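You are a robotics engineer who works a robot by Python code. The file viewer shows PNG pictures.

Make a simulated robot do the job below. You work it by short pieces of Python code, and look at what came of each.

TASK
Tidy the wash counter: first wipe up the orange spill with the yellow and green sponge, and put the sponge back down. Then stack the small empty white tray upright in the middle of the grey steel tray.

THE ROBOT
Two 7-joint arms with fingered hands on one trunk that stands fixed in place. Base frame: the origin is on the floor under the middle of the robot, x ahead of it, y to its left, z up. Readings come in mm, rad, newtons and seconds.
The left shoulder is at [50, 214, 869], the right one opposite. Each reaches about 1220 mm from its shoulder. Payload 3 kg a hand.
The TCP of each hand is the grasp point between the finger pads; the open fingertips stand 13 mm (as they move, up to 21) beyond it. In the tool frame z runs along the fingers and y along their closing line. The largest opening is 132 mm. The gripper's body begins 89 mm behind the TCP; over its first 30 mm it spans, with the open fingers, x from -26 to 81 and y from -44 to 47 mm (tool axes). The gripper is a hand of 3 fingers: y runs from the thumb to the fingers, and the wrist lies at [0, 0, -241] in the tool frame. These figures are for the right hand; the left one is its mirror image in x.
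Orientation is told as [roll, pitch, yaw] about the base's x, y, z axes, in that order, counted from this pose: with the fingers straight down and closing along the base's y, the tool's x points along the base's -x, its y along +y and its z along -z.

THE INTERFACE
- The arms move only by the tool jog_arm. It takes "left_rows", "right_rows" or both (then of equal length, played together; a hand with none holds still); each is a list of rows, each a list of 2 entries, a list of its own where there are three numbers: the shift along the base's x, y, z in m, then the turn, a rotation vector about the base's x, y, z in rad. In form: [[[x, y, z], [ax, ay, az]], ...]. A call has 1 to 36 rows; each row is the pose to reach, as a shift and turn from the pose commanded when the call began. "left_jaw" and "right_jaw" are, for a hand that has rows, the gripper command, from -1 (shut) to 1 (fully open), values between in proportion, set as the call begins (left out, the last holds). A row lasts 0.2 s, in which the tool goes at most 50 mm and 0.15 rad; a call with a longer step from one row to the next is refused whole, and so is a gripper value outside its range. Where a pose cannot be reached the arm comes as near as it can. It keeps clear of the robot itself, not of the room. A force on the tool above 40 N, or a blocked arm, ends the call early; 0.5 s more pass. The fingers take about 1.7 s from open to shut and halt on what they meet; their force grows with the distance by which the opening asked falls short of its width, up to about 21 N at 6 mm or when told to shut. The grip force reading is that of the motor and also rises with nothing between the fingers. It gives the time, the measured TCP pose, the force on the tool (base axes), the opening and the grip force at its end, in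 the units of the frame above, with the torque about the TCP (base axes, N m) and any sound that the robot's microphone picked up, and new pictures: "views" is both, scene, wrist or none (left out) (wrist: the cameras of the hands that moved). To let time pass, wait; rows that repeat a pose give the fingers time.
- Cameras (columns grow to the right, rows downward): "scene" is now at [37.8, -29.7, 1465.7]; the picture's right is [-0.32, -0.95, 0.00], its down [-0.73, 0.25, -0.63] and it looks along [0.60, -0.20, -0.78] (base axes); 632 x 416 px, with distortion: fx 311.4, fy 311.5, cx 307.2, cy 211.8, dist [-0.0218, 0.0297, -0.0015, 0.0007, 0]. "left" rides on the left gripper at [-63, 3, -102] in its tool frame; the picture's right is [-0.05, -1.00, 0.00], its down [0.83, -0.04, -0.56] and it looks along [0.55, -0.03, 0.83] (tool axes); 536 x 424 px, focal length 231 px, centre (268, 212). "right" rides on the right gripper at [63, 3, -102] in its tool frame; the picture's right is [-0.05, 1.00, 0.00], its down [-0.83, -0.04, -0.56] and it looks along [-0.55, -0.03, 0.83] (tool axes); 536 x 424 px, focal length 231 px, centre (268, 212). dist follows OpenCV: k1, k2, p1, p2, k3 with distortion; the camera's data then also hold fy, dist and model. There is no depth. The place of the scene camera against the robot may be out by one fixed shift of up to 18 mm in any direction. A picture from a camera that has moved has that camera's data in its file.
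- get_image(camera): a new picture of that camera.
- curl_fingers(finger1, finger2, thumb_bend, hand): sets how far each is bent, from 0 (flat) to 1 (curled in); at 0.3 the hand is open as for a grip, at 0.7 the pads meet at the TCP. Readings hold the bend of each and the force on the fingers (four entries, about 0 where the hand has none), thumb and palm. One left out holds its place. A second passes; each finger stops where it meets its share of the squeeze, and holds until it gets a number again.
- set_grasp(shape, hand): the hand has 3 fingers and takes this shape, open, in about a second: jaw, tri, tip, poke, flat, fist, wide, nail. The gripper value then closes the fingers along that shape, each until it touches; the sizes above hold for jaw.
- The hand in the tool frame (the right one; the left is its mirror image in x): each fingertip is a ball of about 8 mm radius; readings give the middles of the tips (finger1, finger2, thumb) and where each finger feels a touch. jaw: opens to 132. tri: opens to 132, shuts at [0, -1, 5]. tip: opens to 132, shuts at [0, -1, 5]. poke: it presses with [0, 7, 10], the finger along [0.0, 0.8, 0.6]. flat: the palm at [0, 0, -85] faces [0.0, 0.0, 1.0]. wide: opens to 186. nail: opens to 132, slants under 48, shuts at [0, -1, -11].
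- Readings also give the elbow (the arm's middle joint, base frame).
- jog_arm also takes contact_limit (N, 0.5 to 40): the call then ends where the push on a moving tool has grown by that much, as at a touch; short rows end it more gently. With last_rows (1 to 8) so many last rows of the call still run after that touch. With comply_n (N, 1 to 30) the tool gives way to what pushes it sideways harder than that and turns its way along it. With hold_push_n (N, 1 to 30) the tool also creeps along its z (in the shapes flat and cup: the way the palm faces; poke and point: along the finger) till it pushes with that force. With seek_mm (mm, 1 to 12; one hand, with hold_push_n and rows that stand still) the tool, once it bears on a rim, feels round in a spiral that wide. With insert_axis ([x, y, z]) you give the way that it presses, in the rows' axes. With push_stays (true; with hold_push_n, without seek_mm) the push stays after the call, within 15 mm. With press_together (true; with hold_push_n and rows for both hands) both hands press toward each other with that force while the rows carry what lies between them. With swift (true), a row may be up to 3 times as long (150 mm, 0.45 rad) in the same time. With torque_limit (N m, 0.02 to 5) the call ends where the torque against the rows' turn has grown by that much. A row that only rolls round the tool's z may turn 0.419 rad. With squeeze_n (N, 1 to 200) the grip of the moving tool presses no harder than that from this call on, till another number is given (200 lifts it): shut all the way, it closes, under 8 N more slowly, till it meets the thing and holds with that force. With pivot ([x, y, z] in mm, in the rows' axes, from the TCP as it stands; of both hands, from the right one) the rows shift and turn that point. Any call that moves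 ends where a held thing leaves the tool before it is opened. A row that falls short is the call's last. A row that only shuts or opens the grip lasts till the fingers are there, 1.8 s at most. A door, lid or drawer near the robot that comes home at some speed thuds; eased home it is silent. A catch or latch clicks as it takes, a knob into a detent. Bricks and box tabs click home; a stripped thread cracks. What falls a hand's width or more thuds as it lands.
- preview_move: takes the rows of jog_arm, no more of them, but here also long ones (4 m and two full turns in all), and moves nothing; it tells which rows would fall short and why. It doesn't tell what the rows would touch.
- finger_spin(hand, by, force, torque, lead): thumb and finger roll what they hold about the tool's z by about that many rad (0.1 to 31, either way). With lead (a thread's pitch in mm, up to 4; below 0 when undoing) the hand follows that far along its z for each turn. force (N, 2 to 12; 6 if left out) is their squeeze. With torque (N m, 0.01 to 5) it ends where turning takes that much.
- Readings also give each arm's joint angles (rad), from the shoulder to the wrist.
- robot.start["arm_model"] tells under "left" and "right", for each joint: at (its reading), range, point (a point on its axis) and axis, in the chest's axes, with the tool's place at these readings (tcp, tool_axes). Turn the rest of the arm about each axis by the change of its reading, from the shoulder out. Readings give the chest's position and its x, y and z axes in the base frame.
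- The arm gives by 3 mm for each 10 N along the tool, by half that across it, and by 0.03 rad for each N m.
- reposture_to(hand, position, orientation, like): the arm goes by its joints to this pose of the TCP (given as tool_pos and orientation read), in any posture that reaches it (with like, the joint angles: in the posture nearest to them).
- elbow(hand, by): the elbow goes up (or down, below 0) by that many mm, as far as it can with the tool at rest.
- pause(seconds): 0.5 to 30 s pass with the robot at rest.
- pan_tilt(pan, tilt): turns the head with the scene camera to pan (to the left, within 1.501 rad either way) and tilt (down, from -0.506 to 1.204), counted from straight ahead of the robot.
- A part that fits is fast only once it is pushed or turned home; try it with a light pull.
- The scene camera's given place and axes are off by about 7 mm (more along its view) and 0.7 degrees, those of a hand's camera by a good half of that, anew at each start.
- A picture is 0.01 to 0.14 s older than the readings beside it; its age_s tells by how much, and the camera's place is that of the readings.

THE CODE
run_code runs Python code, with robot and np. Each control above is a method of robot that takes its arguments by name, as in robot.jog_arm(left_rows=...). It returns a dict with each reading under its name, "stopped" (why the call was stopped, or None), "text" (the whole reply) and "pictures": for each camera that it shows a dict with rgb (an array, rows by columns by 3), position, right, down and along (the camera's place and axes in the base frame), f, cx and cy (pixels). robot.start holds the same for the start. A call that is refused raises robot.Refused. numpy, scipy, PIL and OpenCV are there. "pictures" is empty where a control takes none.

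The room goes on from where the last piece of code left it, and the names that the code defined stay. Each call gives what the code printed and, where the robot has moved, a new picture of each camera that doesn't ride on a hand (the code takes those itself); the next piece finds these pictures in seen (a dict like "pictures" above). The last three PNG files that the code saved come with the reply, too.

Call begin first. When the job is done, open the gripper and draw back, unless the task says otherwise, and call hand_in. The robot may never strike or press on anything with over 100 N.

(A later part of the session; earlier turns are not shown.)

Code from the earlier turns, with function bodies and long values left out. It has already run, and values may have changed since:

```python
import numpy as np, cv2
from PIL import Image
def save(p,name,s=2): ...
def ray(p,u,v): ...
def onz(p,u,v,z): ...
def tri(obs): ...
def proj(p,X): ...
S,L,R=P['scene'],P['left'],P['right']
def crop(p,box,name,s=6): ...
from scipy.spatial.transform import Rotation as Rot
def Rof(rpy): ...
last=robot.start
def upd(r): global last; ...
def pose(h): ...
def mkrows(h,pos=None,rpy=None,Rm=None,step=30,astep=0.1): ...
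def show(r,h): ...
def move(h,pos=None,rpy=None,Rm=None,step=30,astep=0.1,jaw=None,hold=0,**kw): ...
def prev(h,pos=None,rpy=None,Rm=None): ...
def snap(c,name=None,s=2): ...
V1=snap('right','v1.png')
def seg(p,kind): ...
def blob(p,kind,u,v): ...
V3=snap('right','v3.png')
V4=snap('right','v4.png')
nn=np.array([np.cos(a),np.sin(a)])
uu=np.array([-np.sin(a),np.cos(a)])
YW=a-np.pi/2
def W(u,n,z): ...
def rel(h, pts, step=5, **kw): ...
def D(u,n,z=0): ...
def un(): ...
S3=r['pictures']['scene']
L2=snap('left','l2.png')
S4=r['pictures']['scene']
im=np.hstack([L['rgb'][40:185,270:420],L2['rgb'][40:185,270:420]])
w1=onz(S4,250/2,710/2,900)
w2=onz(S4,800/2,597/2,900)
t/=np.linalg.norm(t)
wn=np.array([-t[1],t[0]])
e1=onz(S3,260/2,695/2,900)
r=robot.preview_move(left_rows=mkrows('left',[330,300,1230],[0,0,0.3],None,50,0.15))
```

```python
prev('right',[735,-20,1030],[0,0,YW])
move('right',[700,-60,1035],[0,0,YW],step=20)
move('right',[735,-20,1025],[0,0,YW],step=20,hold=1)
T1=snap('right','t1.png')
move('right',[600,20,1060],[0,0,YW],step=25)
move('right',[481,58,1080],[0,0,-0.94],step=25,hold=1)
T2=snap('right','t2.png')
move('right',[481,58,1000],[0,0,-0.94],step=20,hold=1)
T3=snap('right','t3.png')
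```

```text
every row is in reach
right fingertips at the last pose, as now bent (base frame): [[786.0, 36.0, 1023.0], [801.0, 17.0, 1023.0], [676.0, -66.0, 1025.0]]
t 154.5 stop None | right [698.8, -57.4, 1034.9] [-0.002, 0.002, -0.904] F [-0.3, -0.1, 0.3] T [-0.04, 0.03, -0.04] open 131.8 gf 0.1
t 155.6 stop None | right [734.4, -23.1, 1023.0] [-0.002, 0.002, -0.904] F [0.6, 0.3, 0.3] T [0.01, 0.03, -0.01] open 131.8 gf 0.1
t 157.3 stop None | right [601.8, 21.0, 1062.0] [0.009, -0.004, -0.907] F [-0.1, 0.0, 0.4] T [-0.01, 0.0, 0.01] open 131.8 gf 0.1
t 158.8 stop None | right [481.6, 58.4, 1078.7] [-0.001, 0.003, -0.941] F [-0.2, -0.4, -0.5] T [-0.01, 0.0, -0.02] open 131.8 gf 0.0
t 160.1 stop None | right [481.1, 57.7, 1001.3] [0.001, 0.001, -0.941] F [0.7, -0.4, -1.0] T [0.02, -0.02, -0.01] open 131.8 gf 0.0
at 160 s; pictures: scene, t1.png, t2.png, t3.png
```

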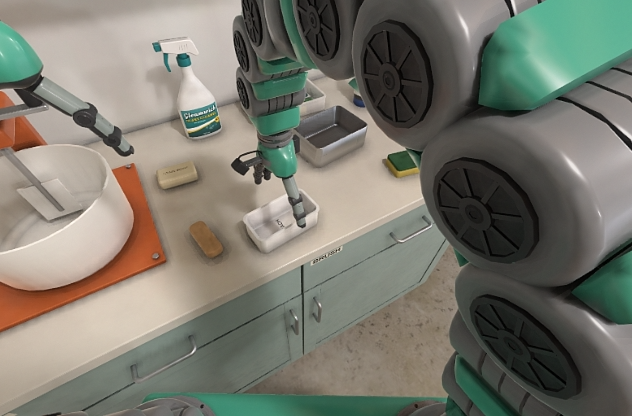

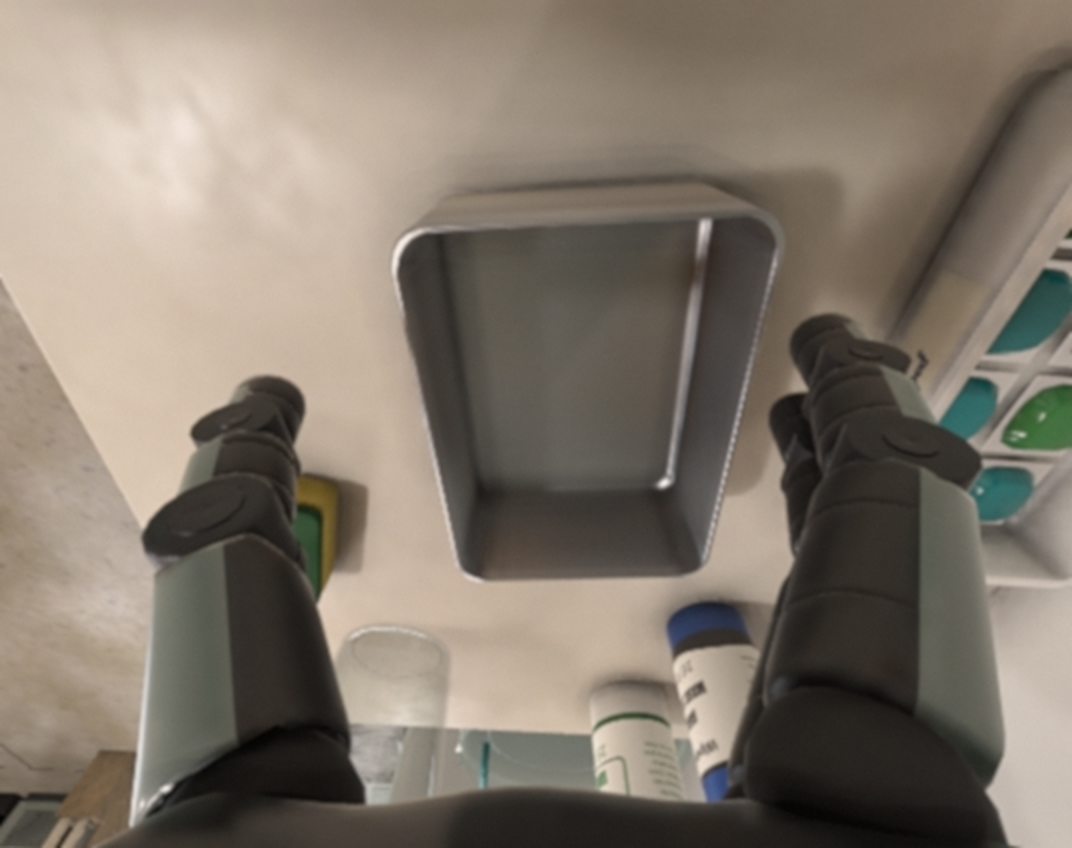

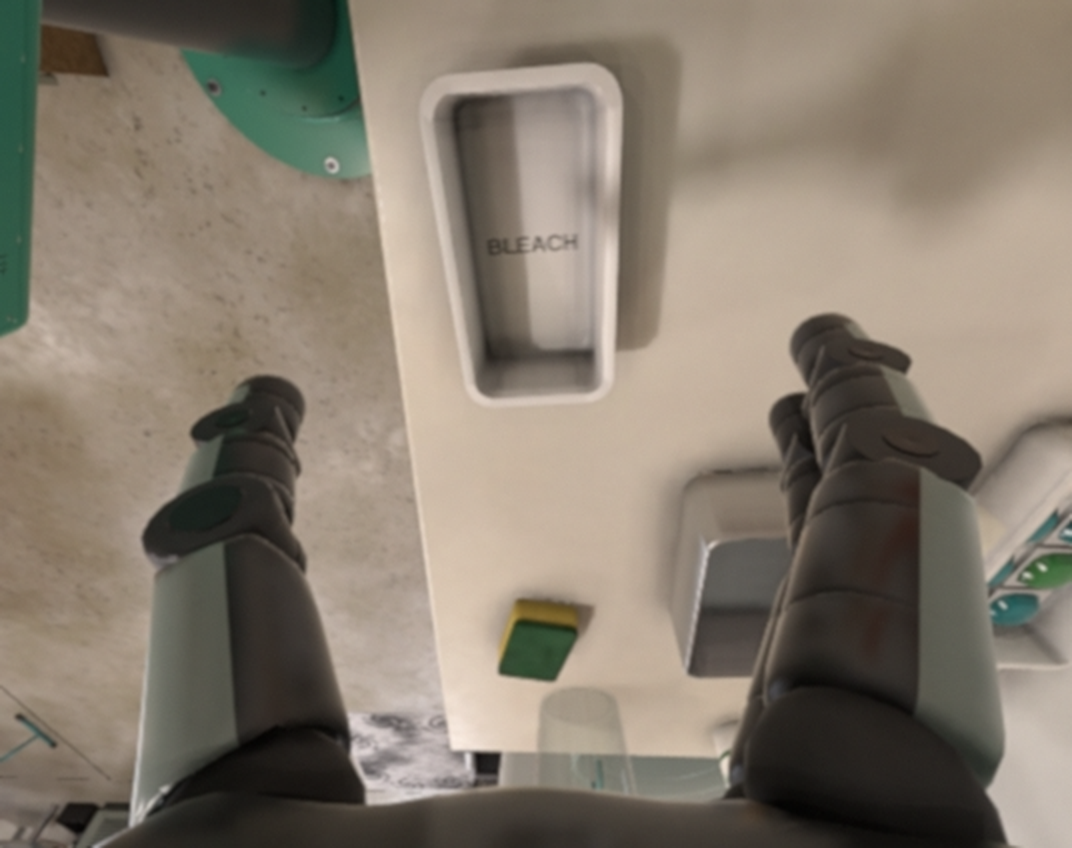

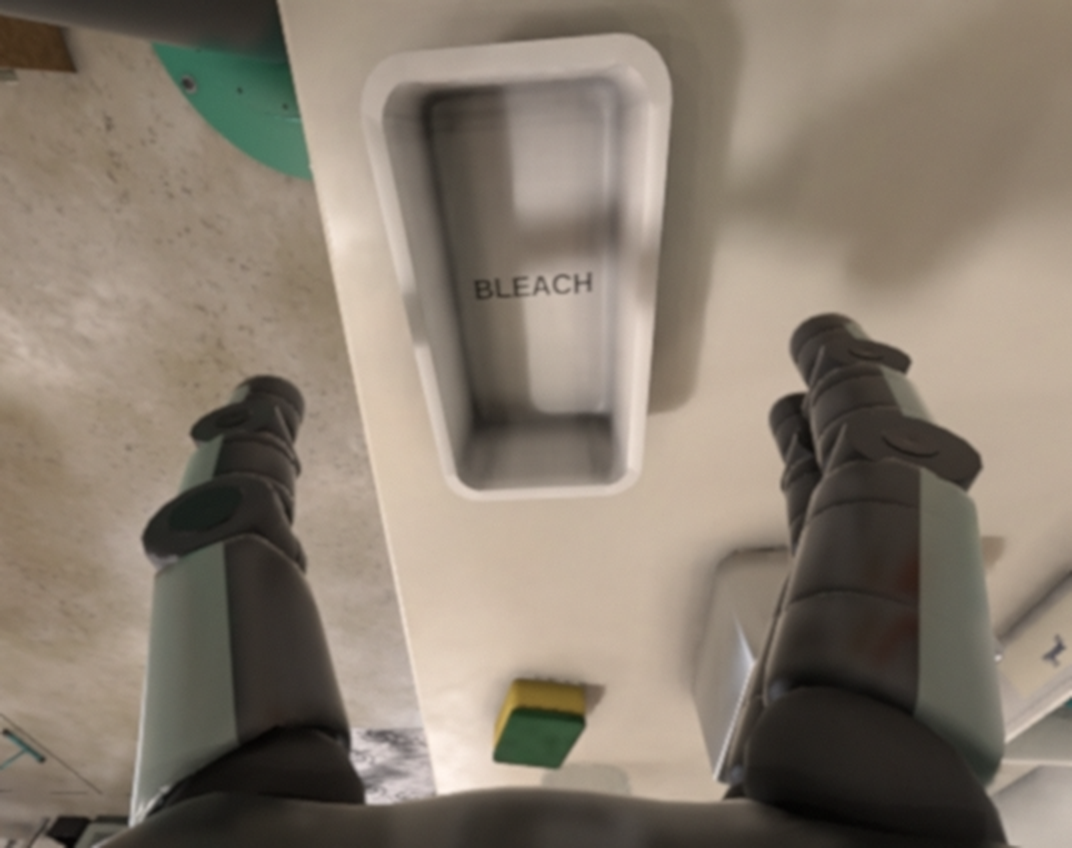

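```python
from scipy.optimize import least_squares
def fitrim(obs,x0,rad):
    def res(x):
        cx,cy,z,th,Lh,Wh=x;out=[]
        e=np.array([np.cos(th),np.sin(th)]);f=np.array([-e[1],e[0]])
        for p,pts in obs:
            for u,v in pts:
                q=onz(p,u/2,v/2,z)[:2]-[cx,cy]
                d=np.abs([q@e,q@f])-[Lh-rad,Wh-rad]
                out.append(np.linalg.norm(np.maximum(d,0))+min(d.max(),0)-rad)
        return np.array(out)
    s=least_squares(res,x0);x=s.x
    print('c',x[:3].round(1),'th',np.degrees(x[3]).round(1),'L,W',(2*x[4:]).round(1),'rms',np.sqrt(np.mean(s.fun**2)).round(2));return x
wt=[(T2,[(450,73),(585,63),(420,115),(465,380),(495,406),(585,403),(613,375),(623,100)]),
    (T3,[(410,52),(610,33),(362,115),(443,470),(480,500),(605,495),(641,465),(672,95)])]
xw=fitrim(wt,[481,58,950,-0.94,80,42],12)
xw2=fitrim(wt+[(L2,[(588,243),(735,118),(775,125),(808,190),(795,225),(655,335),(622,330),(584,282)])],[481,58,950,-0.94,80,42],12)
st=[(T1,[(440,226),(735,209),(393,270),(453,550),(490,581),(680,577),(712,550),(783,250)]),
    (V3,[(400,326),(625,270),(661,295),(673,425),(655,450),(462,484),(434,470),(377,358)]),
    (V4,[(400,328),(625,265),(661,292),(677,420),(660,446),(470,486),(438,470),(378,360)])]
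xs=fitrim(st,[781,-52,965,-0.9,90,67],14)
print(tri([(T2,533/2,244/2),(T3,534/2,286/2),(V1,943/2,55/2)]))
for u,v in [(478,490),(668,487),(706,222),(442,236)]: 
    q=onz(T1,u/2,v/2,902)[:2]-xs[:2]; print((q@uu).round(),(q@nn).round())
```

```text
c [479.   57.4 950.9] th -53.4 L,W [155.7  83.5] rms 0.29
c [480.2  56.2 944.1] th -53.5 L,W [161.2  88.7] rms 1.56
c [779.7 -55.1 965.4] th -52.1 L,W [178.2 131.4] rms 1.34
(array([479.3,  59.3, 905.8]), [0.8, 0.9, 1.6])
-81.0 -60.0
-84.0 61.0
73.0 61.0
73.0 -58.0
at 160 s; pictures: none, as the robot has not moved
```

```python
camT=dict(position=np.array([63,3,-102.]),f=230.7,cx=268,cy=212)
p_,R_=pose('right')
camT=dict(position=R_.T@(T3['position']-p_),right=R_.T@T3['right'],down=R_.T@T3['down'],along=R_.T@T3['along'],f=230.7,cx=268,cy=212)
print(camT)
def onx(u,v,x):
    o,d=ray(camT,u/2,v/2);return (o+d*(x-o[0])/d[0]).round(1)
for nm,pts in {'132':[(825,345,12),(870,352,22),(913,443,23),(910,360,22),(981,462,23),(270,405,0),(225,420,10),(205,512,11),(191,432,10),(143,540,11)],
 '91':[(745,348,12),(820,352,22),(925,440,23),(866,357,22),(1002,468,23),(340,403,0),(290,415,10),(168,525,11),(248,425,10),(102,555,11)],
 '40':[(720,347,22),(845,428,23),(760,350,22),(908,445,23),(370,410,10),(222,510,11),(328,418,10),(164,530,11)],
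 '-1':[(605,352,22),(722,412,23),(640,352,22),(774,425,23)]}.items():
    print(nm,[onx(*q).tolist() for q in pts])
```

```text
{'position': array([  62.54718538,    3.04542753, -100.93450833]), 'right': array([-0.05342007,  0.99862481,  0.00154521]), 'down': array([-0.83151139, -0.04370749, -0.55377577]), 'along': array([-0.55287596, -0.03083016,  0.83271713]), 'f': 230.7, 'cx': 268, 'cy': 212}
132 [[12.0, 71.6, 4.8], [22.0, 64.4, -20.1], [23.0, 52.2, -50.1], [22.0, 69.2, -24.1], [23.0, 57.6, -54.6], [0.0, -74.5, 8.6], [10.0, -69.5, -14.7], [11.0, -54.8, -45.3], [10.0, -74.5, -19.0], [11.0, -61.2, -51.1]]
91 [[12.0, 52.3, 5.3], [22.0, 55.6, -19.1], [23.0, 54.1, -49.5], [22.0, 62.5, -22.1], [23.0, 59.2, -55.9], [0.0, -54.5, 8.0], [10.0, -55.1, -13.8], [11.0, -59.3, -48.0], [10.0, -62.9, -17.2], [11.0, -65.5, -53.9]]
40 [[22.0, 37.9, -14.7], [23.0, 45.4, -45.9], [22.0, 45.0, -17.0], [23.0, 51.2, -50.5], [10.0, -37.1, -13.2], [11.0, -52.1, -45.0], [10.0, -45.7, -15.8], [11.0, -59.2, -49.1]]
-1 [[22.0, 14.8, -14.5], [23.0, 29.7, -40.3], [22.0, 21.8, -15.3], [23.0, 35.9, -44.4]]
at 160 s; pictures: none, as the robot has not moved
```

```python
th=xw[3];e=np.array([np.cos(th),np.sin(th)]);f=np.array([-e[1],e[0]])
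for nm,z,pts in [('inner rim',950.9,[(420,82),(600,68),(480,490),(605,484),(383,125),(648,110)]),('floor',904,[(500,88),(540,420),(432,130),(620,120)])]:
    print(nm,[(round(float((onz(T3,u/2,v/2,z)[:2]-xw[:2])@e),1),round(float((onz(T3,u/2,v/2,z)[:2]-xw[:2])@f),1)) for u,v in pts])
YT=th+np.pi/2; YS=xs[3]+np.pi/2; PT=-0.12
print(YT,YS)
prev('right',[479,57.5,1000],[0,PT,YT])
prev('right',[479,57.5,938],[0,PT,YT])
for z in (1050,1035,940):
    prev('right',[780,-55,z],[0,PT,YS])
move('right',[479,57.5,1010],[0,0,th],step=10,jaw=-1+2*86/132,hold=2)
move('right',[479,57.5,1000],[0,PT,YT],step=10,astep=0.11,hold=1)
T4=snap('right','t4.png'); print(last['right_joint angles'],last['right_fingertips'])
```

```text
inner rim [(-71.2, -24.8), (-71.1, 22.6), (71.8, -27.5), (71.7, 26.7), (-62.4, -36.9), (-61.2, 35.7)]
floor [(-70.8, -6.7), (67.6, -0.8), (-60.1, -32.6), (-58.8, 35.3)]
0.6388693751447361 0.6608768487939977
every row is in reach
right fingertips at the last pose, as now bent (base frame): [[425.0, 110.0, 992.0], [445.0, 125.0, 995.0], [523.0, -3.0, 996.0]]
every row is in reach
right fingertips at the last pose, as now bent (base frame): [[425.0, 110.0, 930.0], [445.0, 125.0, 933.0], [523.0, -3.0, 934.0]]
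every row is in reach
right fingertips at the last pose, as now bent (base frame): [[725.0, -3.0, 1042.0], [744.0, 11.0, 1045.0], [826.0, -114.0, 1046.0]]
every row is in reach
right fingertips at the last pose, as now bent (base frame): [[725.0, -3.0, 1027.0], [744.0, 11.0, 1030.0], [826.0, -114.0, 1031.0]]
every row is in reach
right fingertips at the last pose, as now bent (base frame): [[725.0, -3.0, 932.0], [744.0, 11.0, 935.0], [826.0, -114.0, 936.0]]
t 161.2 stop None | right [478.4, 56.3, 1009.0] [-0.003, -0.005, -0.934] F [0.0, 0.4, 0.8] T [0.06, -0.01, -0.01] open 92.9 gf 0.0
t 164.9 stop None | right [477.1, 59.5, 998.5] [0.001, -0.118, 0.634] F [-1.2, -0.9, 0.2] T [0.0, 0.03, 0.0] open 85.3 gf 0.1
[-0.707, 0.073, 0.166, 0.436, -0.367, 0.354, -1.429] [[12.1, 50.8, 5.1], [-11.9, 51.7, 4.6], [0.5, -52.0, 4.3]]
at 165 s; pictures: scene, t4.png
```

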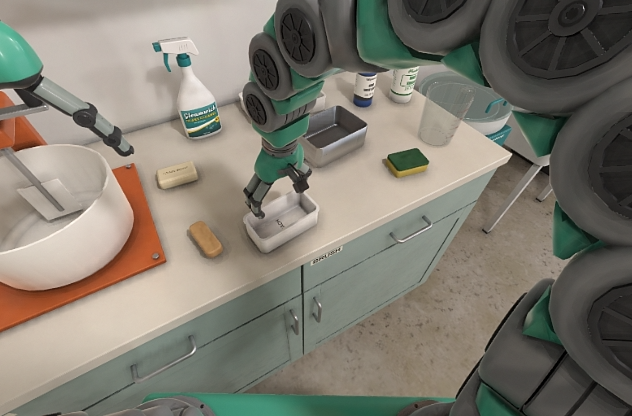

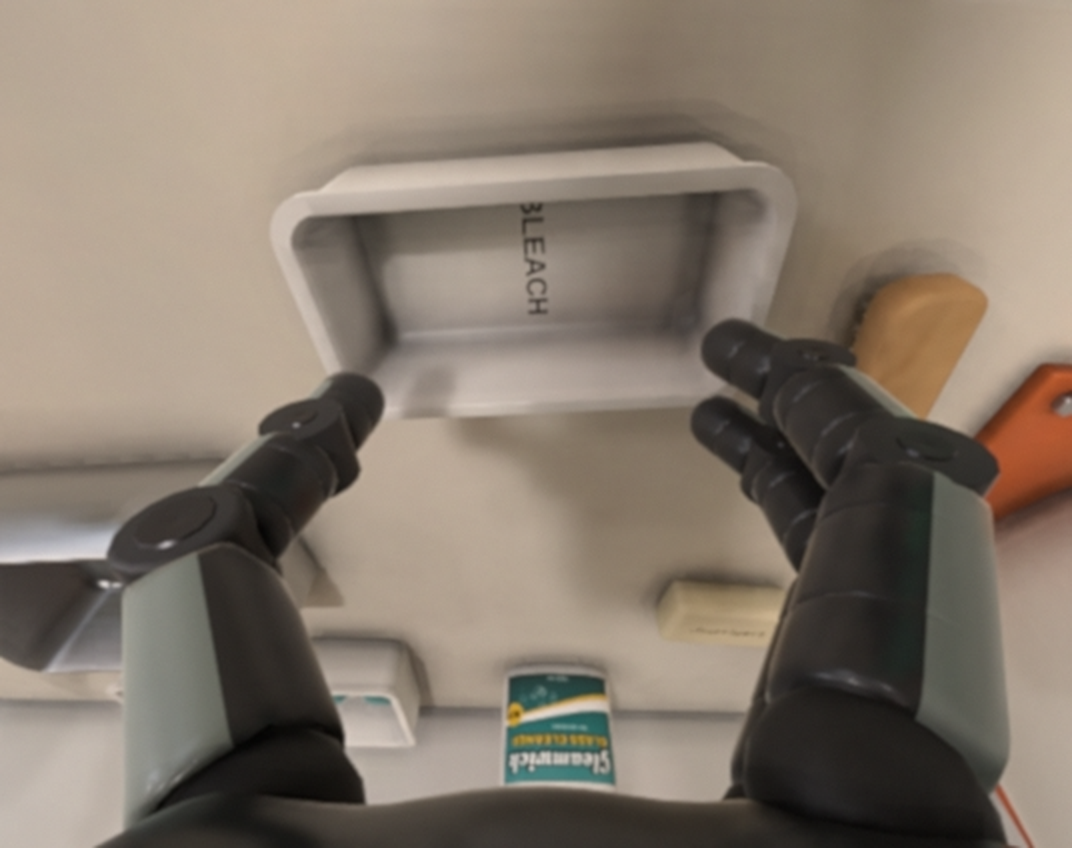

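```python
t4=[(T4,[(310,192),(755,162),(271,235),(325,365),(400,419),(680,407),(770,315),(797,200)])]
x4=fitrim(wt+t4,xw,12)
cw=x4[:2]
move('right',[cw[0],cw[1],975],[0,PT,YT],step=8,hold=1)
r=move('right',[cw[0],cw[1],940],[0,PT,YT],step=4,contact_limit=4,hold=1)
T5=snap('right','t5.png'); print(last['right_finger forces'])
```

```text
c [478.6  57.4 950.2] th -53.4 L,W [156.6  84.3] rms 0.71
t 166.0 stop None | right [480.4, 55.8, 977.0] [0.0, -0.12, 0.643] F [-0.3, -0.6, 0.6] T [0.01, 0.01, 0.0] open 85.3 gf 0.0
t 168.4 stop None | right [479.3, 57.8, 939.7] [0.0, -0.12, 0.643] F [-0.3, 0.3, -0.2] T [0.01, -0.03, 0.0] open 85.3 gf 0.0
[0.0, 0.1, 0.0, 0.1, 0.0, 0.0]
at 168 s; pictures: scene, t5.png
```

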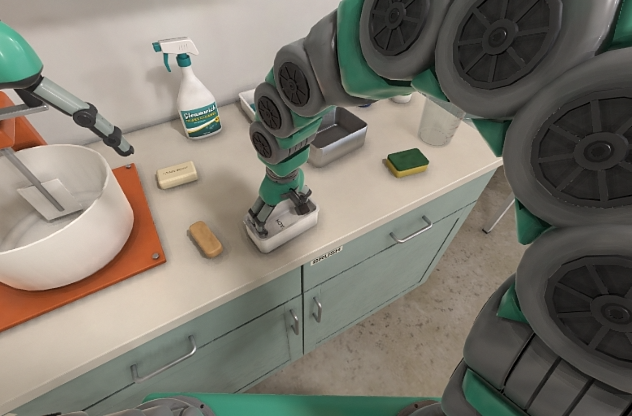

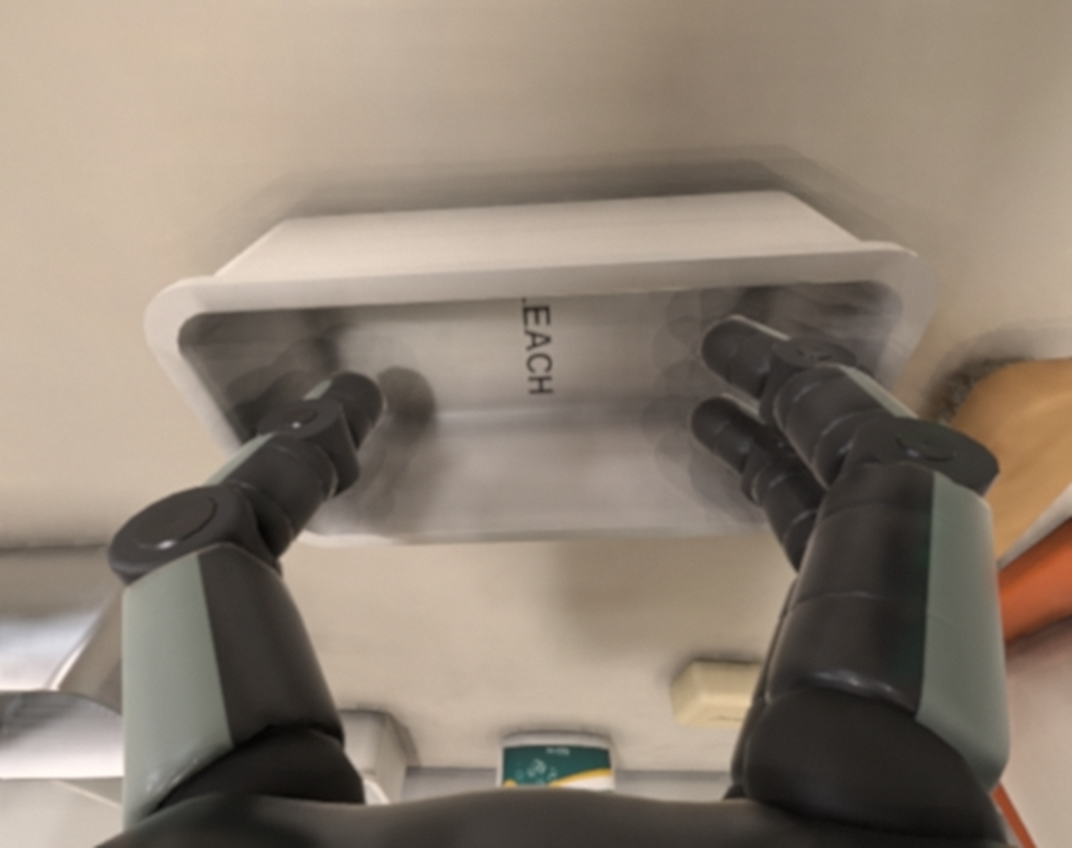

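```python
def jaw(w,n=5):
    r=upd(robot.jog_arm(right_rows=[[[0,0,0],[0,0,0]]]*n,right_jaw=float(np.clip(-1+2*w/132,-1,1))));show(r,'right');print('  ',r['right_finger forces'],r['right_fingertips']);return r
for w in (100,106,112,118):
    print(w);r=jaw(w)
T6=snap('right','t6.png')
```

```text
100
t 170.2 stop None | right [479.3, 57.8, 939.8] [0.0, -0.12, 0.643] F [0.4, -0.5, 0.2] T [-0.01, -0.02, 0.02] open 96.8 gf 0.0
   [0.1, 0.0, 0.1, 0.1, 0.0, 0.1] [[11.6, 57.3, 5.3], [-13.2, 57.5, 4.6], [0.4, -59.0, 4.4]]
106
t 172.1 stop None | right [479.2, 57.8, 939.9] [0.002, -0.12, 0.643] F [-0.7, 0.1, 0.5] T [0.05, 0.04, 0.01] open 103.9 gf 0.0
   [4.2, 4.2, 0.0, 0.0, 8.3, 0.0] [[11.8, 59.1, 5.8], [-11.1, 59.9, 5.0], [-0.5, -59.8, 5.2]]
112
t 174.0 stop None | right [479.3, 57.7, 940.0] [0.0, -0.12, 0.643] F [0.0, -0.2, 1.0] T [0.0, 0.02, -0.01] open 107.1 gf 0.1
   [13.0, 10.5, 0.0, 0.0, 23.6, 0.0] [[12.3, 61.5, 6.5], [-12.3, 60.7, 5.7], [-0.5, -59.8, 5.2]]
118
t 177.3 stop None | right [479.1, 58.3, 940.8] [-0.004, -0.123, 0.643] F [-0.4, -1.1, 2.9] T [-0.12, -0.18, 0.01] open 118.7 gf 0.1
   [25.9, 23.3, 0.0, 0.0, 49.5, 0.1] [[12.0, 63.0, 6.7], [-12.4, 63.5, 6.5], [0.5, -59.0, 6.6]]
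at 177 s; pictures: scene, t6.png
```

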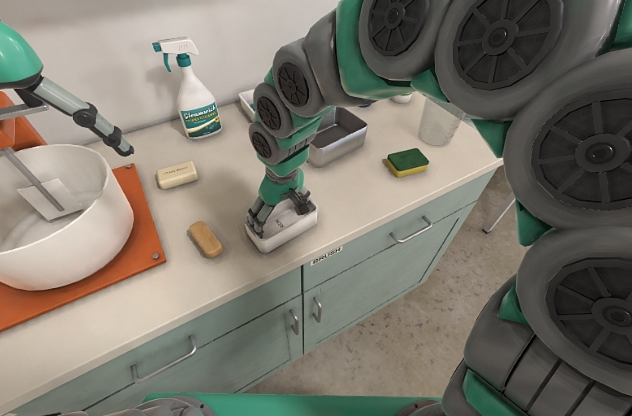

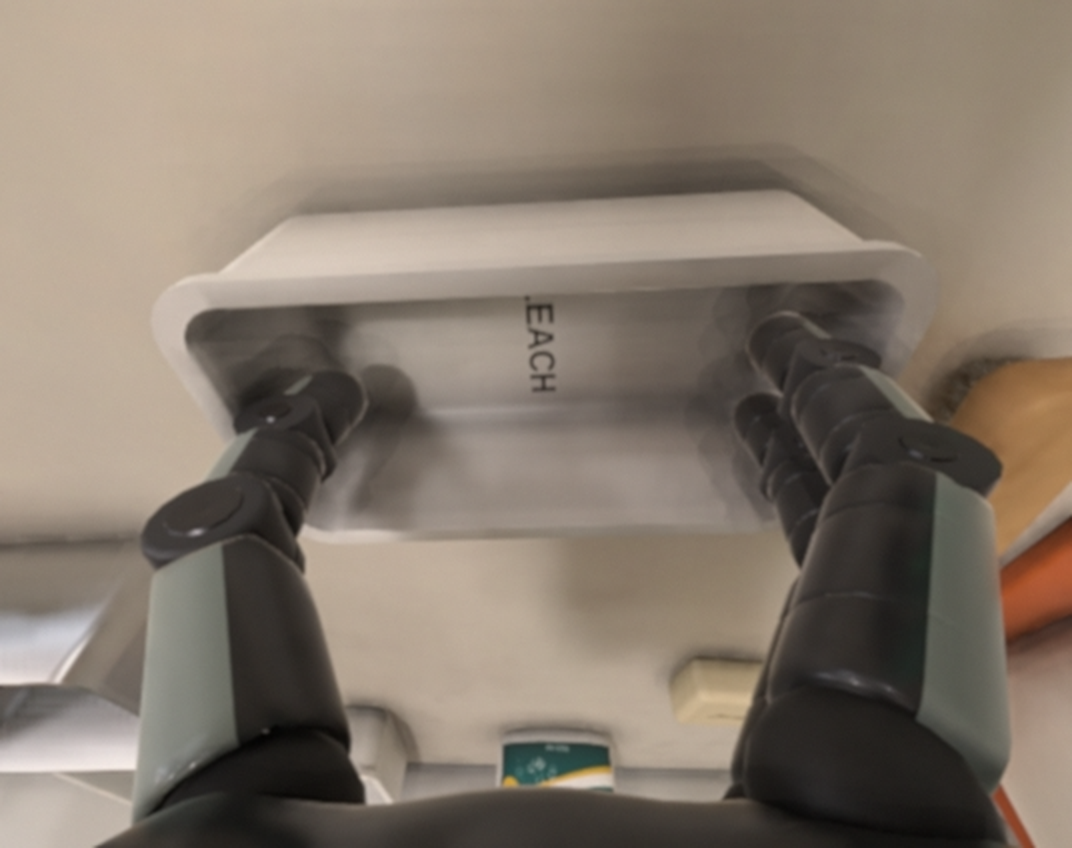

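```python
r=jaw(108)
r=upd(robot.pause(seconds=1));show(r,'right');print(r['right_finger forces'])
ff=r['right_finger forces']
if 5<ff[4]<32:
    r=rel('right',[[0,0,12],[0,0,12],[0,0,12],[0,0,12]],step=3);print(r['right_finger forces'])
    r=upd(robot.pause(seconds=1));show(r,'right');print(r['right_finger forces'])
T7=snap('right','t7.png')
```

```text
t 178.7 stop stopped in row 5 (right hand): the held thing left the tool; the commanded pose is now the measured one | right [478.6, 57.8, 939.1] [0.002, -0.12, 0.642] F [-0.7, 0.0, 0.0] T [0.01, 0.02, 0.01] open 103.3 gf 0.1
   [2.6, 2.1, 0.0, 0.0, 4.6, 0.0] [[11.2, 59.4, 5.9], [-11.9, 59.2, 6.3], [-0.4, -59.6, 4.6]]
t 179.7 stop None | right [478.6, 57.8, 939.3] [0.004, -0.12, 0.642] F [0.0, 0.5, 0.9] T [0.07, 0.02, 0.0] open 105.2 gf 0.0
[5.0, 5.1, 0.1, 0.0, 10.0, 0.0]
t 181.6 stop None | right [479.4, 57.9, 951.1] [0.002, -0.12, 0.642] F [-0.2, 0.3, -0.3] T [0.0, -0.02, 0.0] open 105.5 gf 0.1
[10.8, 10.5, 0.1, 0.1, 21.6, 0.1]
t 182.6 stop None | right [479.4, 57.9, 951.1] [0.002, -0.12, 0.642] F [0.2, 1.2, -0.3] T [0.0, -0.02, 0.02] open 105.1 gf 0.0
[13.7, 10.6, 0.0, 0.0, 24.8, 0.0]
at 183 s; pictures: scene, t7.png
```

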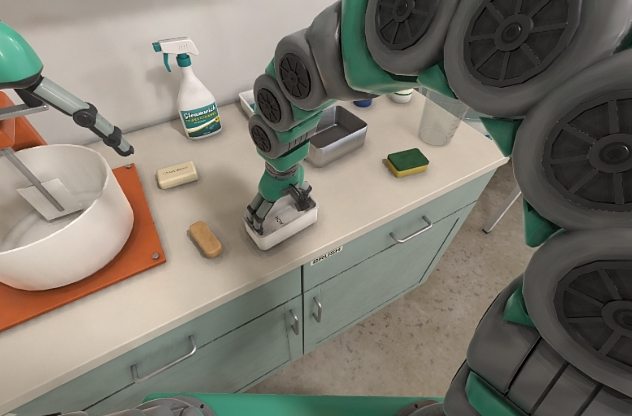

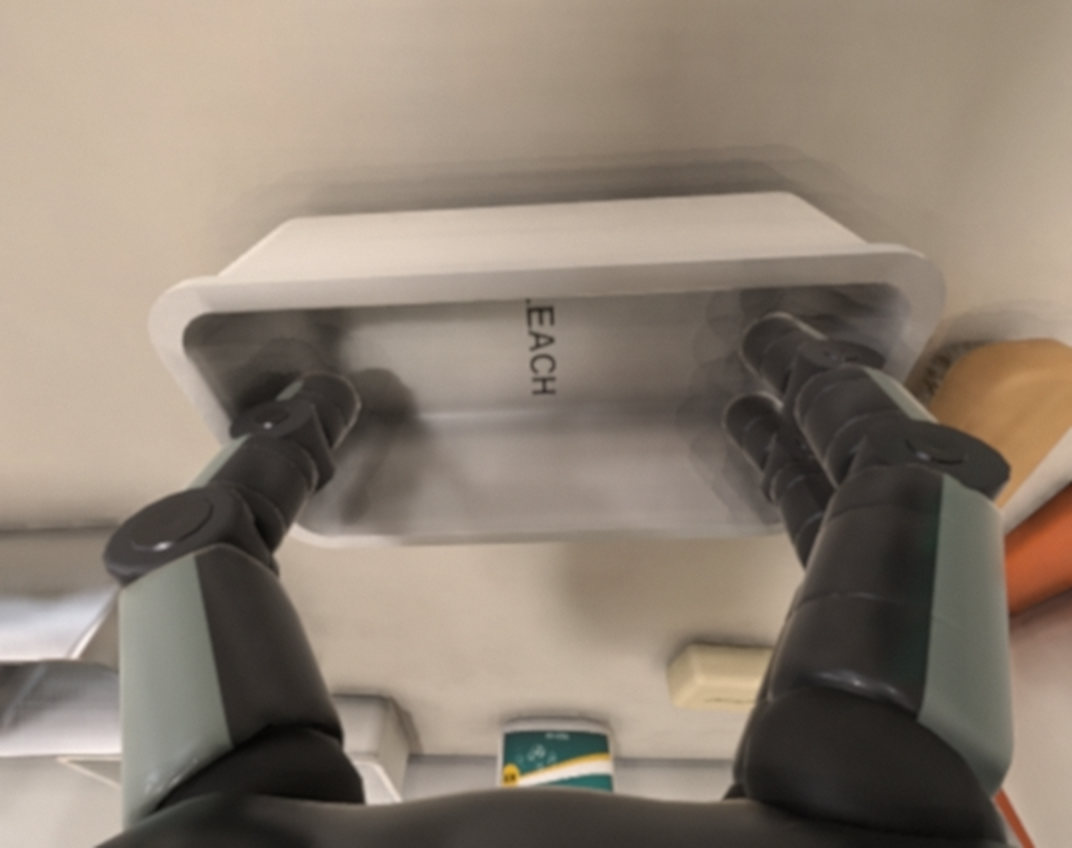

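```python
r=move('right',[479,57.5,1030],[0,PT,YT],step=12,hold=1);print(r['right_finger forces'])
T8=snap('right','t8.png')
prev('right',[780,-55,1030],[0,PT,YS])
```

```text
t 184.7 stop None | right [477.7, 57.8, 1031.2] [0.002, -0.12, 0.642] F [-0.3, 0.2, -1.0] T [0.02, 0.03, -0.01] open 108.2 gf 0.1
[17.9, 15.5, 0.1, 0.1, 33.9, 0.0]
every row is in reach
right fingertips at the last pose, as now bent (base frame): [[735.0, -15.0, 1022.0], [754.0, 0.0, 1025.0], [816.0, -100.0, 1025.0]]
at 185 s; pictures: scene, t8.png
```

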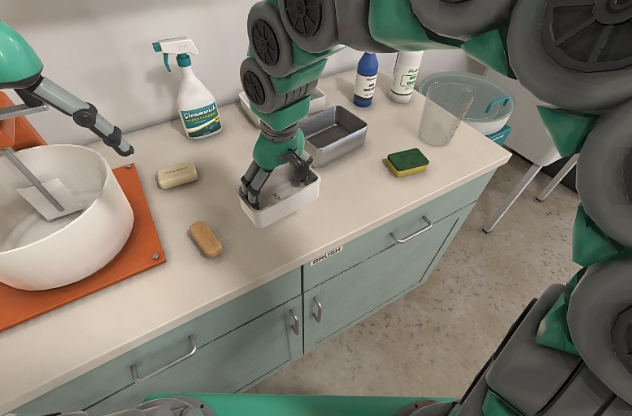

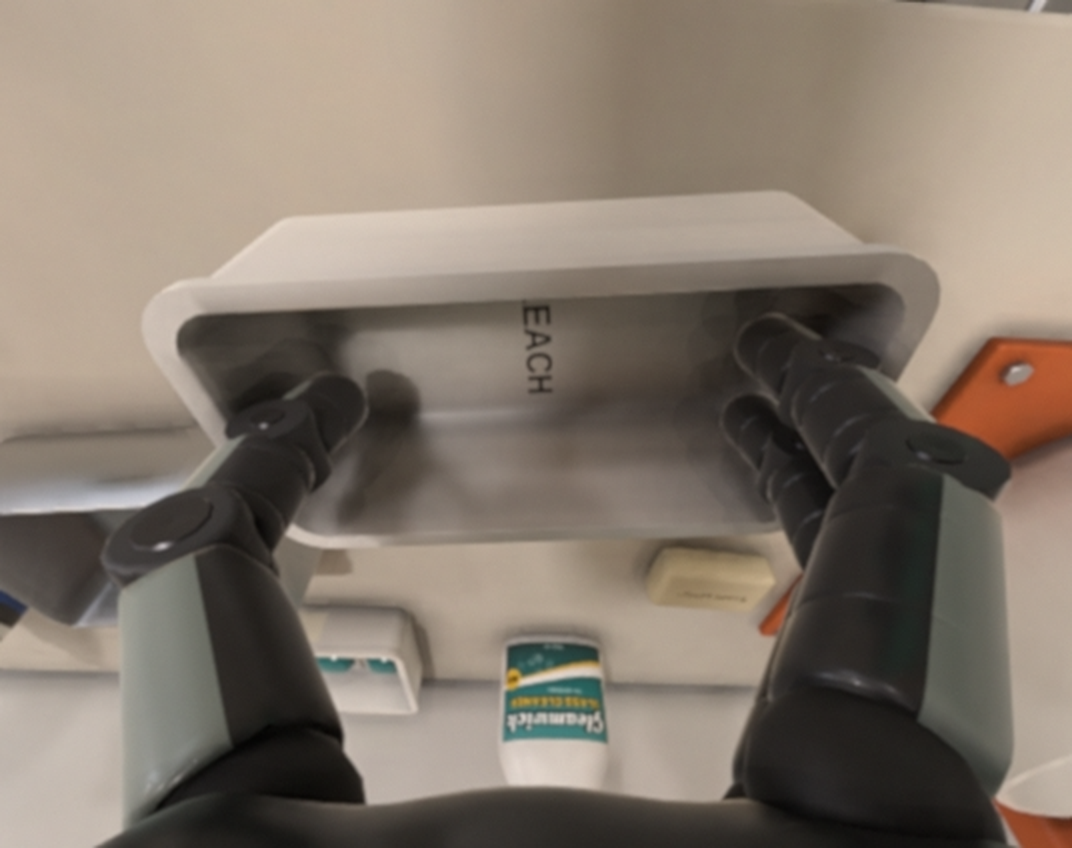

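```python
xs1=fitrim(st[:1],xs,14)
r=move('right',[720,-90,1030],[0,PT,YS],step=15,hold=1);print(r['right_finger forces'])
T9=snap('right','t9.png')
r=move('right',[780,-55,1025],[0,PT,YS],step=10,hold=2);print(r['right_finger forces'],r['right_joint angles'],r['right_elbow'])
T10=snap('right')
def rimpts(x,rad,dz=0):
    cx,cy,z,th,Lh,Wh=x;e=np.array([np.cos(th),np.sin(th)]);f=np.array([-e[1],e[0]]);o=[]
    for k,(sx,sy) in enumerate([(1,1),(-1,1),(-1,-1),(1,-1)]):
        for t in np.linspace(0,np.pi/2,6)+k*np.pi/2:
            o.append(np.r_[np.array([cx,cy])+(sx*(Lh-rad)+rad*np.cos(t))*e+(sy*(Wh-rad)+rad*np.sin(t))*f,z+dz])
    return np.array(o)
def overlay(p,curves,name):
    im=np.array(Image.fromarray(p['rgb']).resize((p['rgb'].shape[1]*2,p['rgb'].shape[0]*2),Image.LANCZOS))
    for X in curves: cv2.polylines(im,[(proj(p,X)*2).round().astype(np.int32)],True,(255,0,0),1)
    Image.fromarray(im).save(name)
overlay(T10,[rimpts(xs,14)],'t10.png')
```

```text
c [773.1 -46.3 982. ] th -52.1 L,W [160.8 117.8] rms 0.3
t 189.0 stop None | right [720.6, -89.8, 1030.3] [-0.003, -0.124, 0.662] F [0.1, 0.5, -0.5] T [0.0, -0.01, -0.02] open 111.3 gf 0.2
[18.9, 14.6, 0.0, 0.1, 34.2, 0.1]
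t 191.3 stop None | right [780.1, -54.9, 1022.6] [0.003, -0.119, 0.654] F [-0.7, -0.1, 0.4] T [-0.05, -0.02, 0.0] open 109.6 gf 0.1
[18.2, 12.4, 0.1, 0.1, 30.6, 0.0] [-0.6, 0.351, 0.244, 0.016, -0.187, 0.62, -2.135] [503.9, -97.8, 1282.2]
at 191 s; pictures: scene, t9.png, t10.png
```

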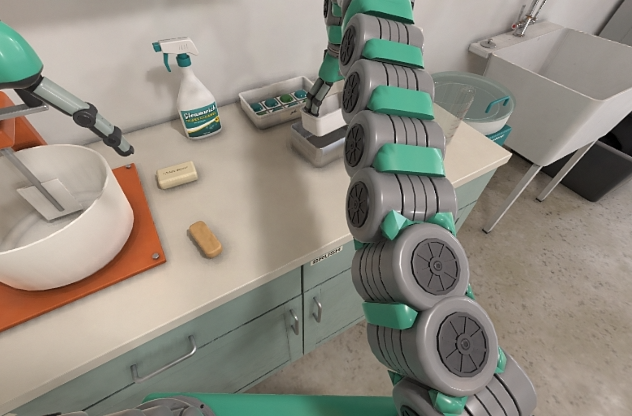

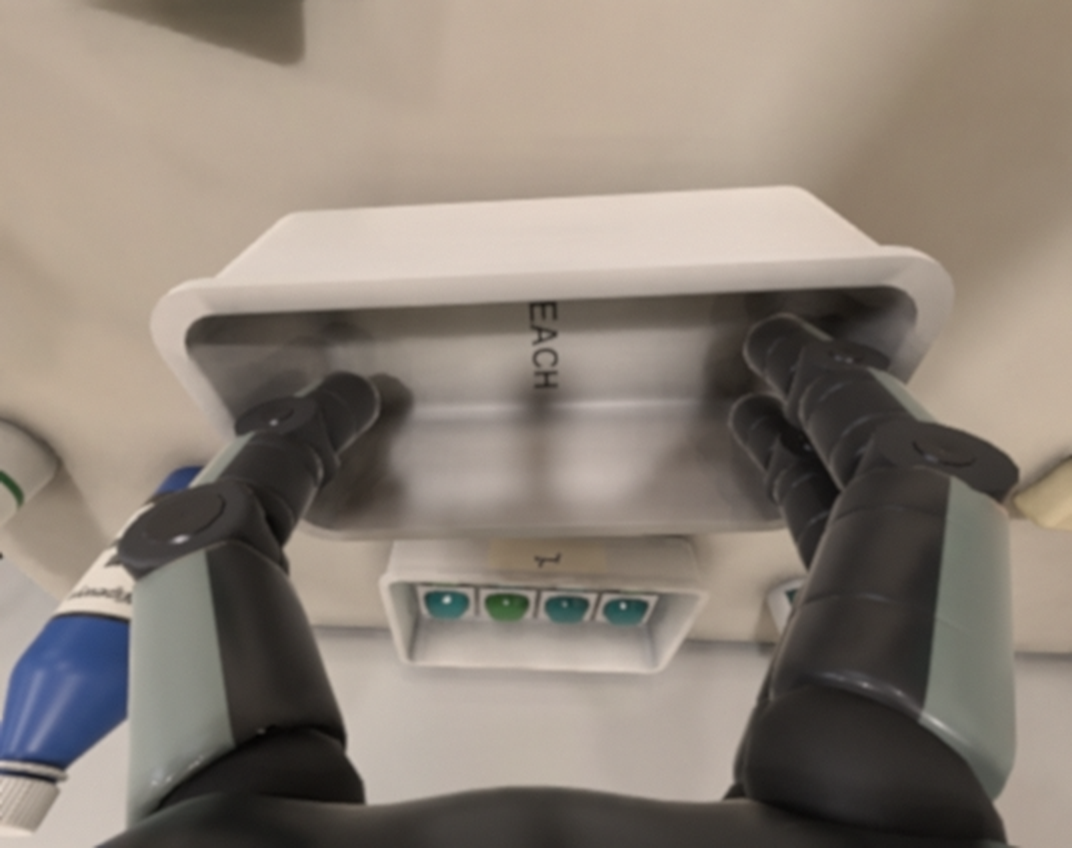

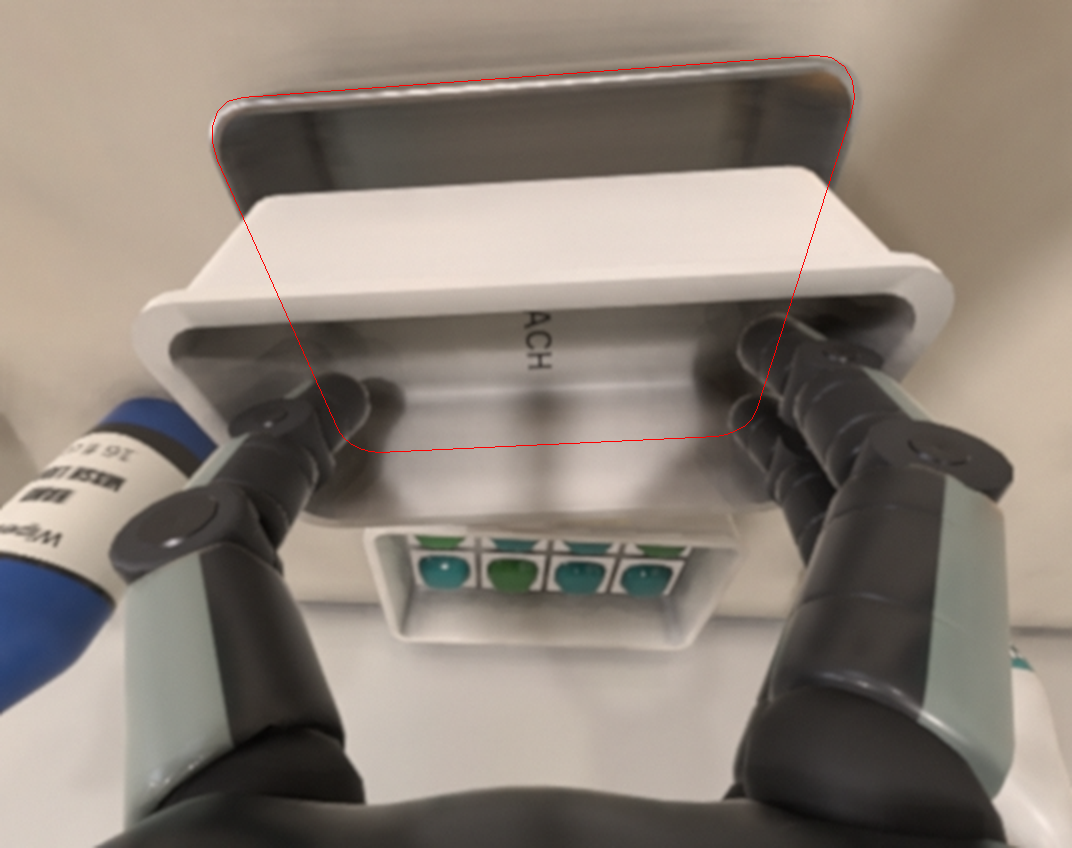

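```python
def traypose(p,rim,bot,c0,th0,wb=None):
    def res(x):
        c=x[:3];Rm=Rot.from_rotvec(x[3:6]).as_matrix()@Rot.from_euler('z',th0).as_matrix();out=[]
        for u,v in rim:
            o,d=ray(p,u/2,v/2);o=Rm.T@(o-c);d=Rm.T@d;q=(o-d*o[2]/d[2])[:2]
            dd=np.abs(q)-[78-12,42-12];out.append(np.linalg.norm(np.maximum(dd,0))+min(dd.max(),0)-12)
        ws=[]
        for u,v in bot:
            o,d=ray(p,u/2,v/2);o=Rm.T@(o-c);d=Rm.T@d;q=(o+d*(-49-o[2])/d[2])[:2];ws.append(q)
            if wb is not None: out.append(2*(q[1]+wb))
        if wb is None: out+=[100*x[3],100*x[4]]
        res.ws=ws;res.Rm=Rm
        return np.array(out)
    s=least_squares(res,np.r_[c0,0,0,0]);res(s.x)
    print('rim c',s.x[:3].round(1),'rot about u,n,z (deg)',np.degrees([s.x[3:5]@uu,s.x[3:5]@nn,s.x[5]]).round(1),'rms',np.sqrt(np.mean(s.fun**2)).round(2),'bot',np.round(res.ws,1).tolist(),'bottom c',(s.x[:3]+res.Rm@[0,0,-50]).round(1))
    return s.x,res.Rm,res.ws
a8=traypose(T8,[(190,279),(870,243),(142,325),(215,440),(940,290),(897,380),(330,547),(720,535)],[(295,216),(775,191)],[478,57,1041],th)
wb=-np.mean([q[1] for q in a8[2]])
a8=traypose(T8,[(190,279),(870,243),(142,325),(215,440),(940,290),(897,380),(330,547),(720,535)],[(295,216),(775,191)],[478,57,1041],th,wb)
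a10=traypose(T10,[(180,290),(890,252),(132,335),(210,445),(954,300),(910,385),(330,526),(720,512)],[(275,196),(800,166)],[780,-55,1033],xs[3],wb)
T11=snap('right','t11.png')
```

```text
rim c [ 477.7   57.8 1042.7] rot about u,n,z (deg) [-0.2  0.2  0. ] rms 0.33 bot [[63.9, -38.9], [-63.9, -38.8]] bottom c [477.7  58.  992.7]
rim c [ 477.7   57.5 1042.8] rot about u,n,z (deg) [-0.5  0.4  0.1] rms 0.26 bot [[64.0, -39.0], [-64.0, -38.8]] bottom c [477.8  58.1 992.8]
rim c [ 778.3  -55.3 1033.4] rot about u,n,z (deg) [ 8.4  0.  -0.5] rms 1.54 bot [[64.3, -38.4], [-65.6, -38.5]] bottom c [772.5 -59.8 983.9]
at 191 s; pictures: t11.png
```

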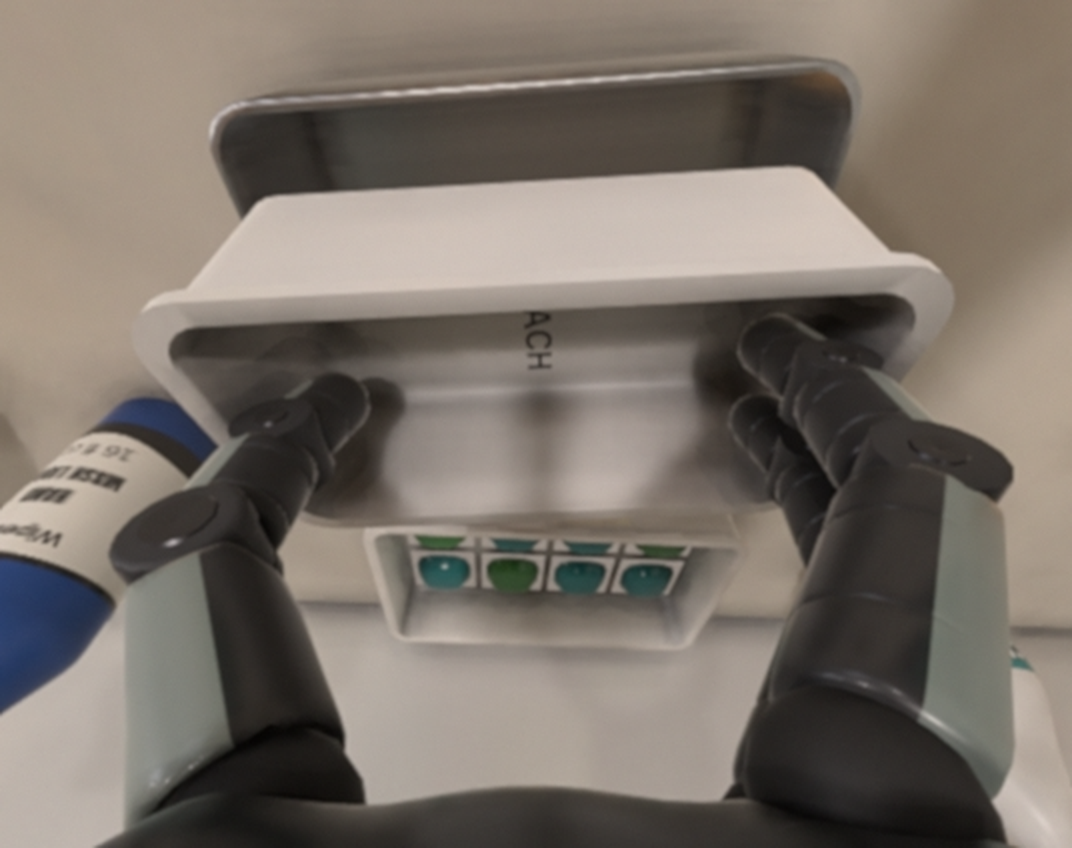

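```python
PT2=PT-np.radians(8)
prev('right',[781,-54,1015],[0,PT2,YS]);prev('right',[781,-54,938],[0,PT2,YS])
r=move('right',[781,-54,1015],[0,PT2,YS],step=5,astep=0.04);print(r['right_finger forces'])
r=move('right',[781,-54,980],[0,PT2,YS],step=5,contact_limit=4);print(r['right_finger forces'])
T12=snap('right');overlay(T12,[rimpts(xs,14)],'t12.png')
```

```text
every row is in reach
right fingertips at the last pose, as now bent (base frame): [[736.0, -13.0, 1007.0], [753.0, 2.0, 1014.0], [817.0, -99.0, 1012.0]]
every row is in reach
right fingertips at the last pose, as now bent (base frame): [[736.0, -13.0, 930.0], [753.0, 2.0, 937.0], [817.0, -99.0, 935.0]]
t 192.7 stop None | right [781.1, -54.5, 1016.4] [-0.003, -0.256, 0.665] F [0.4, 0.2, -0.8] T [0.01, 0.0, -0.01] open 109.9 gf 0.1
[19.2, 10.9, 0.1, 0.1, 29.9, 0.0]
t 194.8 stop None | right [781.2, -53.7, 980.4] [-0.001, -0.255, 0.662] F [0.3, 0.3, 0.2] T [0.0, 0.0, 0.0] open 111.5 gf 0.0
[24.2, 11.9, 0.0, 0.0, 36.2, 0.0]
at 195 s; pictures: scene, t12.png
```

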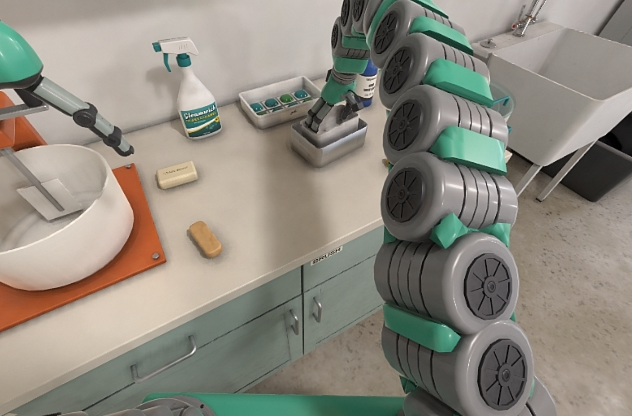

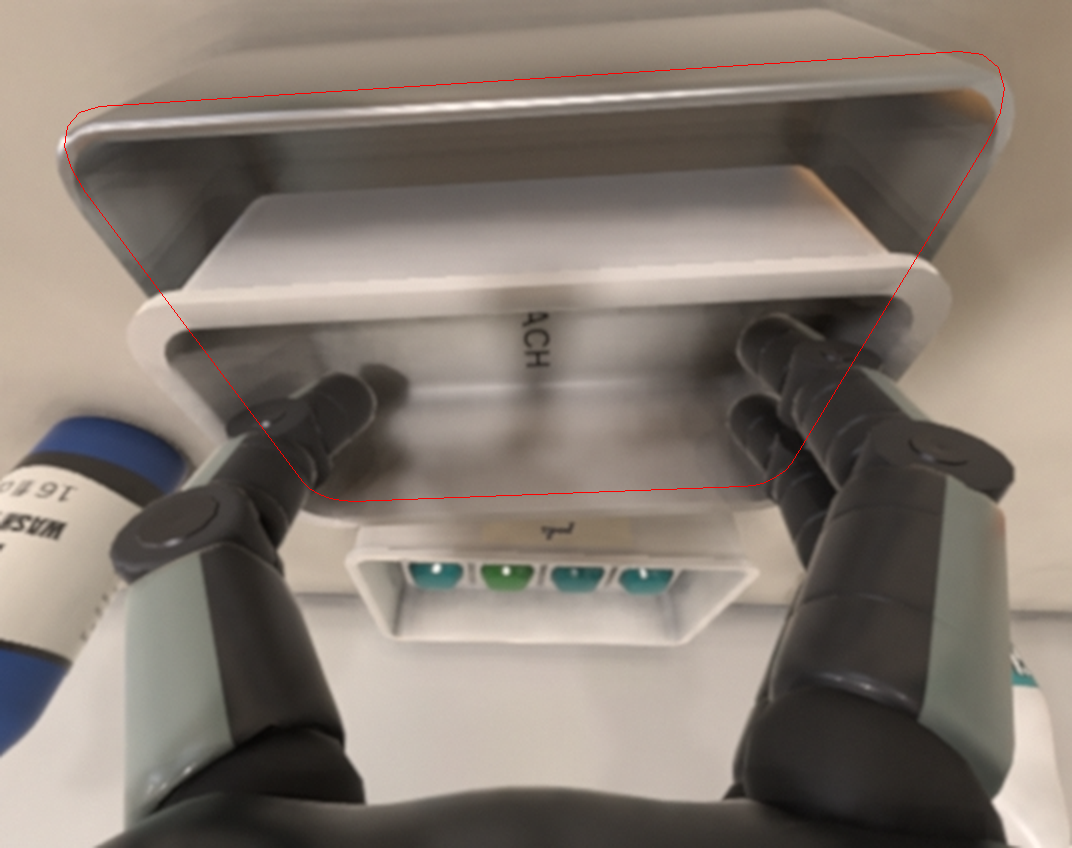

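```python
st2=st[:1]+[(T11,[(250,98),(810,59),(210,138),(237,210),(861,105),(843,175)]),(T12,[(120,116),(930,73),(57,160),(135,280),(1014,125),(935,250)])]
xs2=fitrim(st2,xs,14)
xs3=fitrim(st2+st[1:],xs,14)
a12=traypose(T12,[(180,290),(890,252),(127,335),(210,445),(951,300),(905,385),(330,524),(720,512)],[(272,197),(797,166)],[780,-55,990],xs[3],wb)
off=xs2[:2]-a12[0][:2];print(off,off@uu,off@nn)
overlay(T12,[rimpts(xs2,14),a12[0][:3]+rimpts([0,0,0,0,78,42],12)@a12[1].T],'t12.png')
```

```text
c [779.9 -54.1 968.1] th -52.3 L,W [178.6 130.1] rms 0.93
c [778.7 -54.9 967.6] th -52.2 L,W [177.8 129.6] rms 1.46
rim c [778.8 -56.1 991.6] rot about u,n,z (deg) [0.7 0.4 0.2] rms 1.47 bot [[64.5, -38.3], [-65.7, -38.4]] bottom c [778.1 -56.2 941.6]
[1.07134026 2.08457206] 0.98308228115162 2.1276183550365646
at 195 s; pictures: t12.png
```

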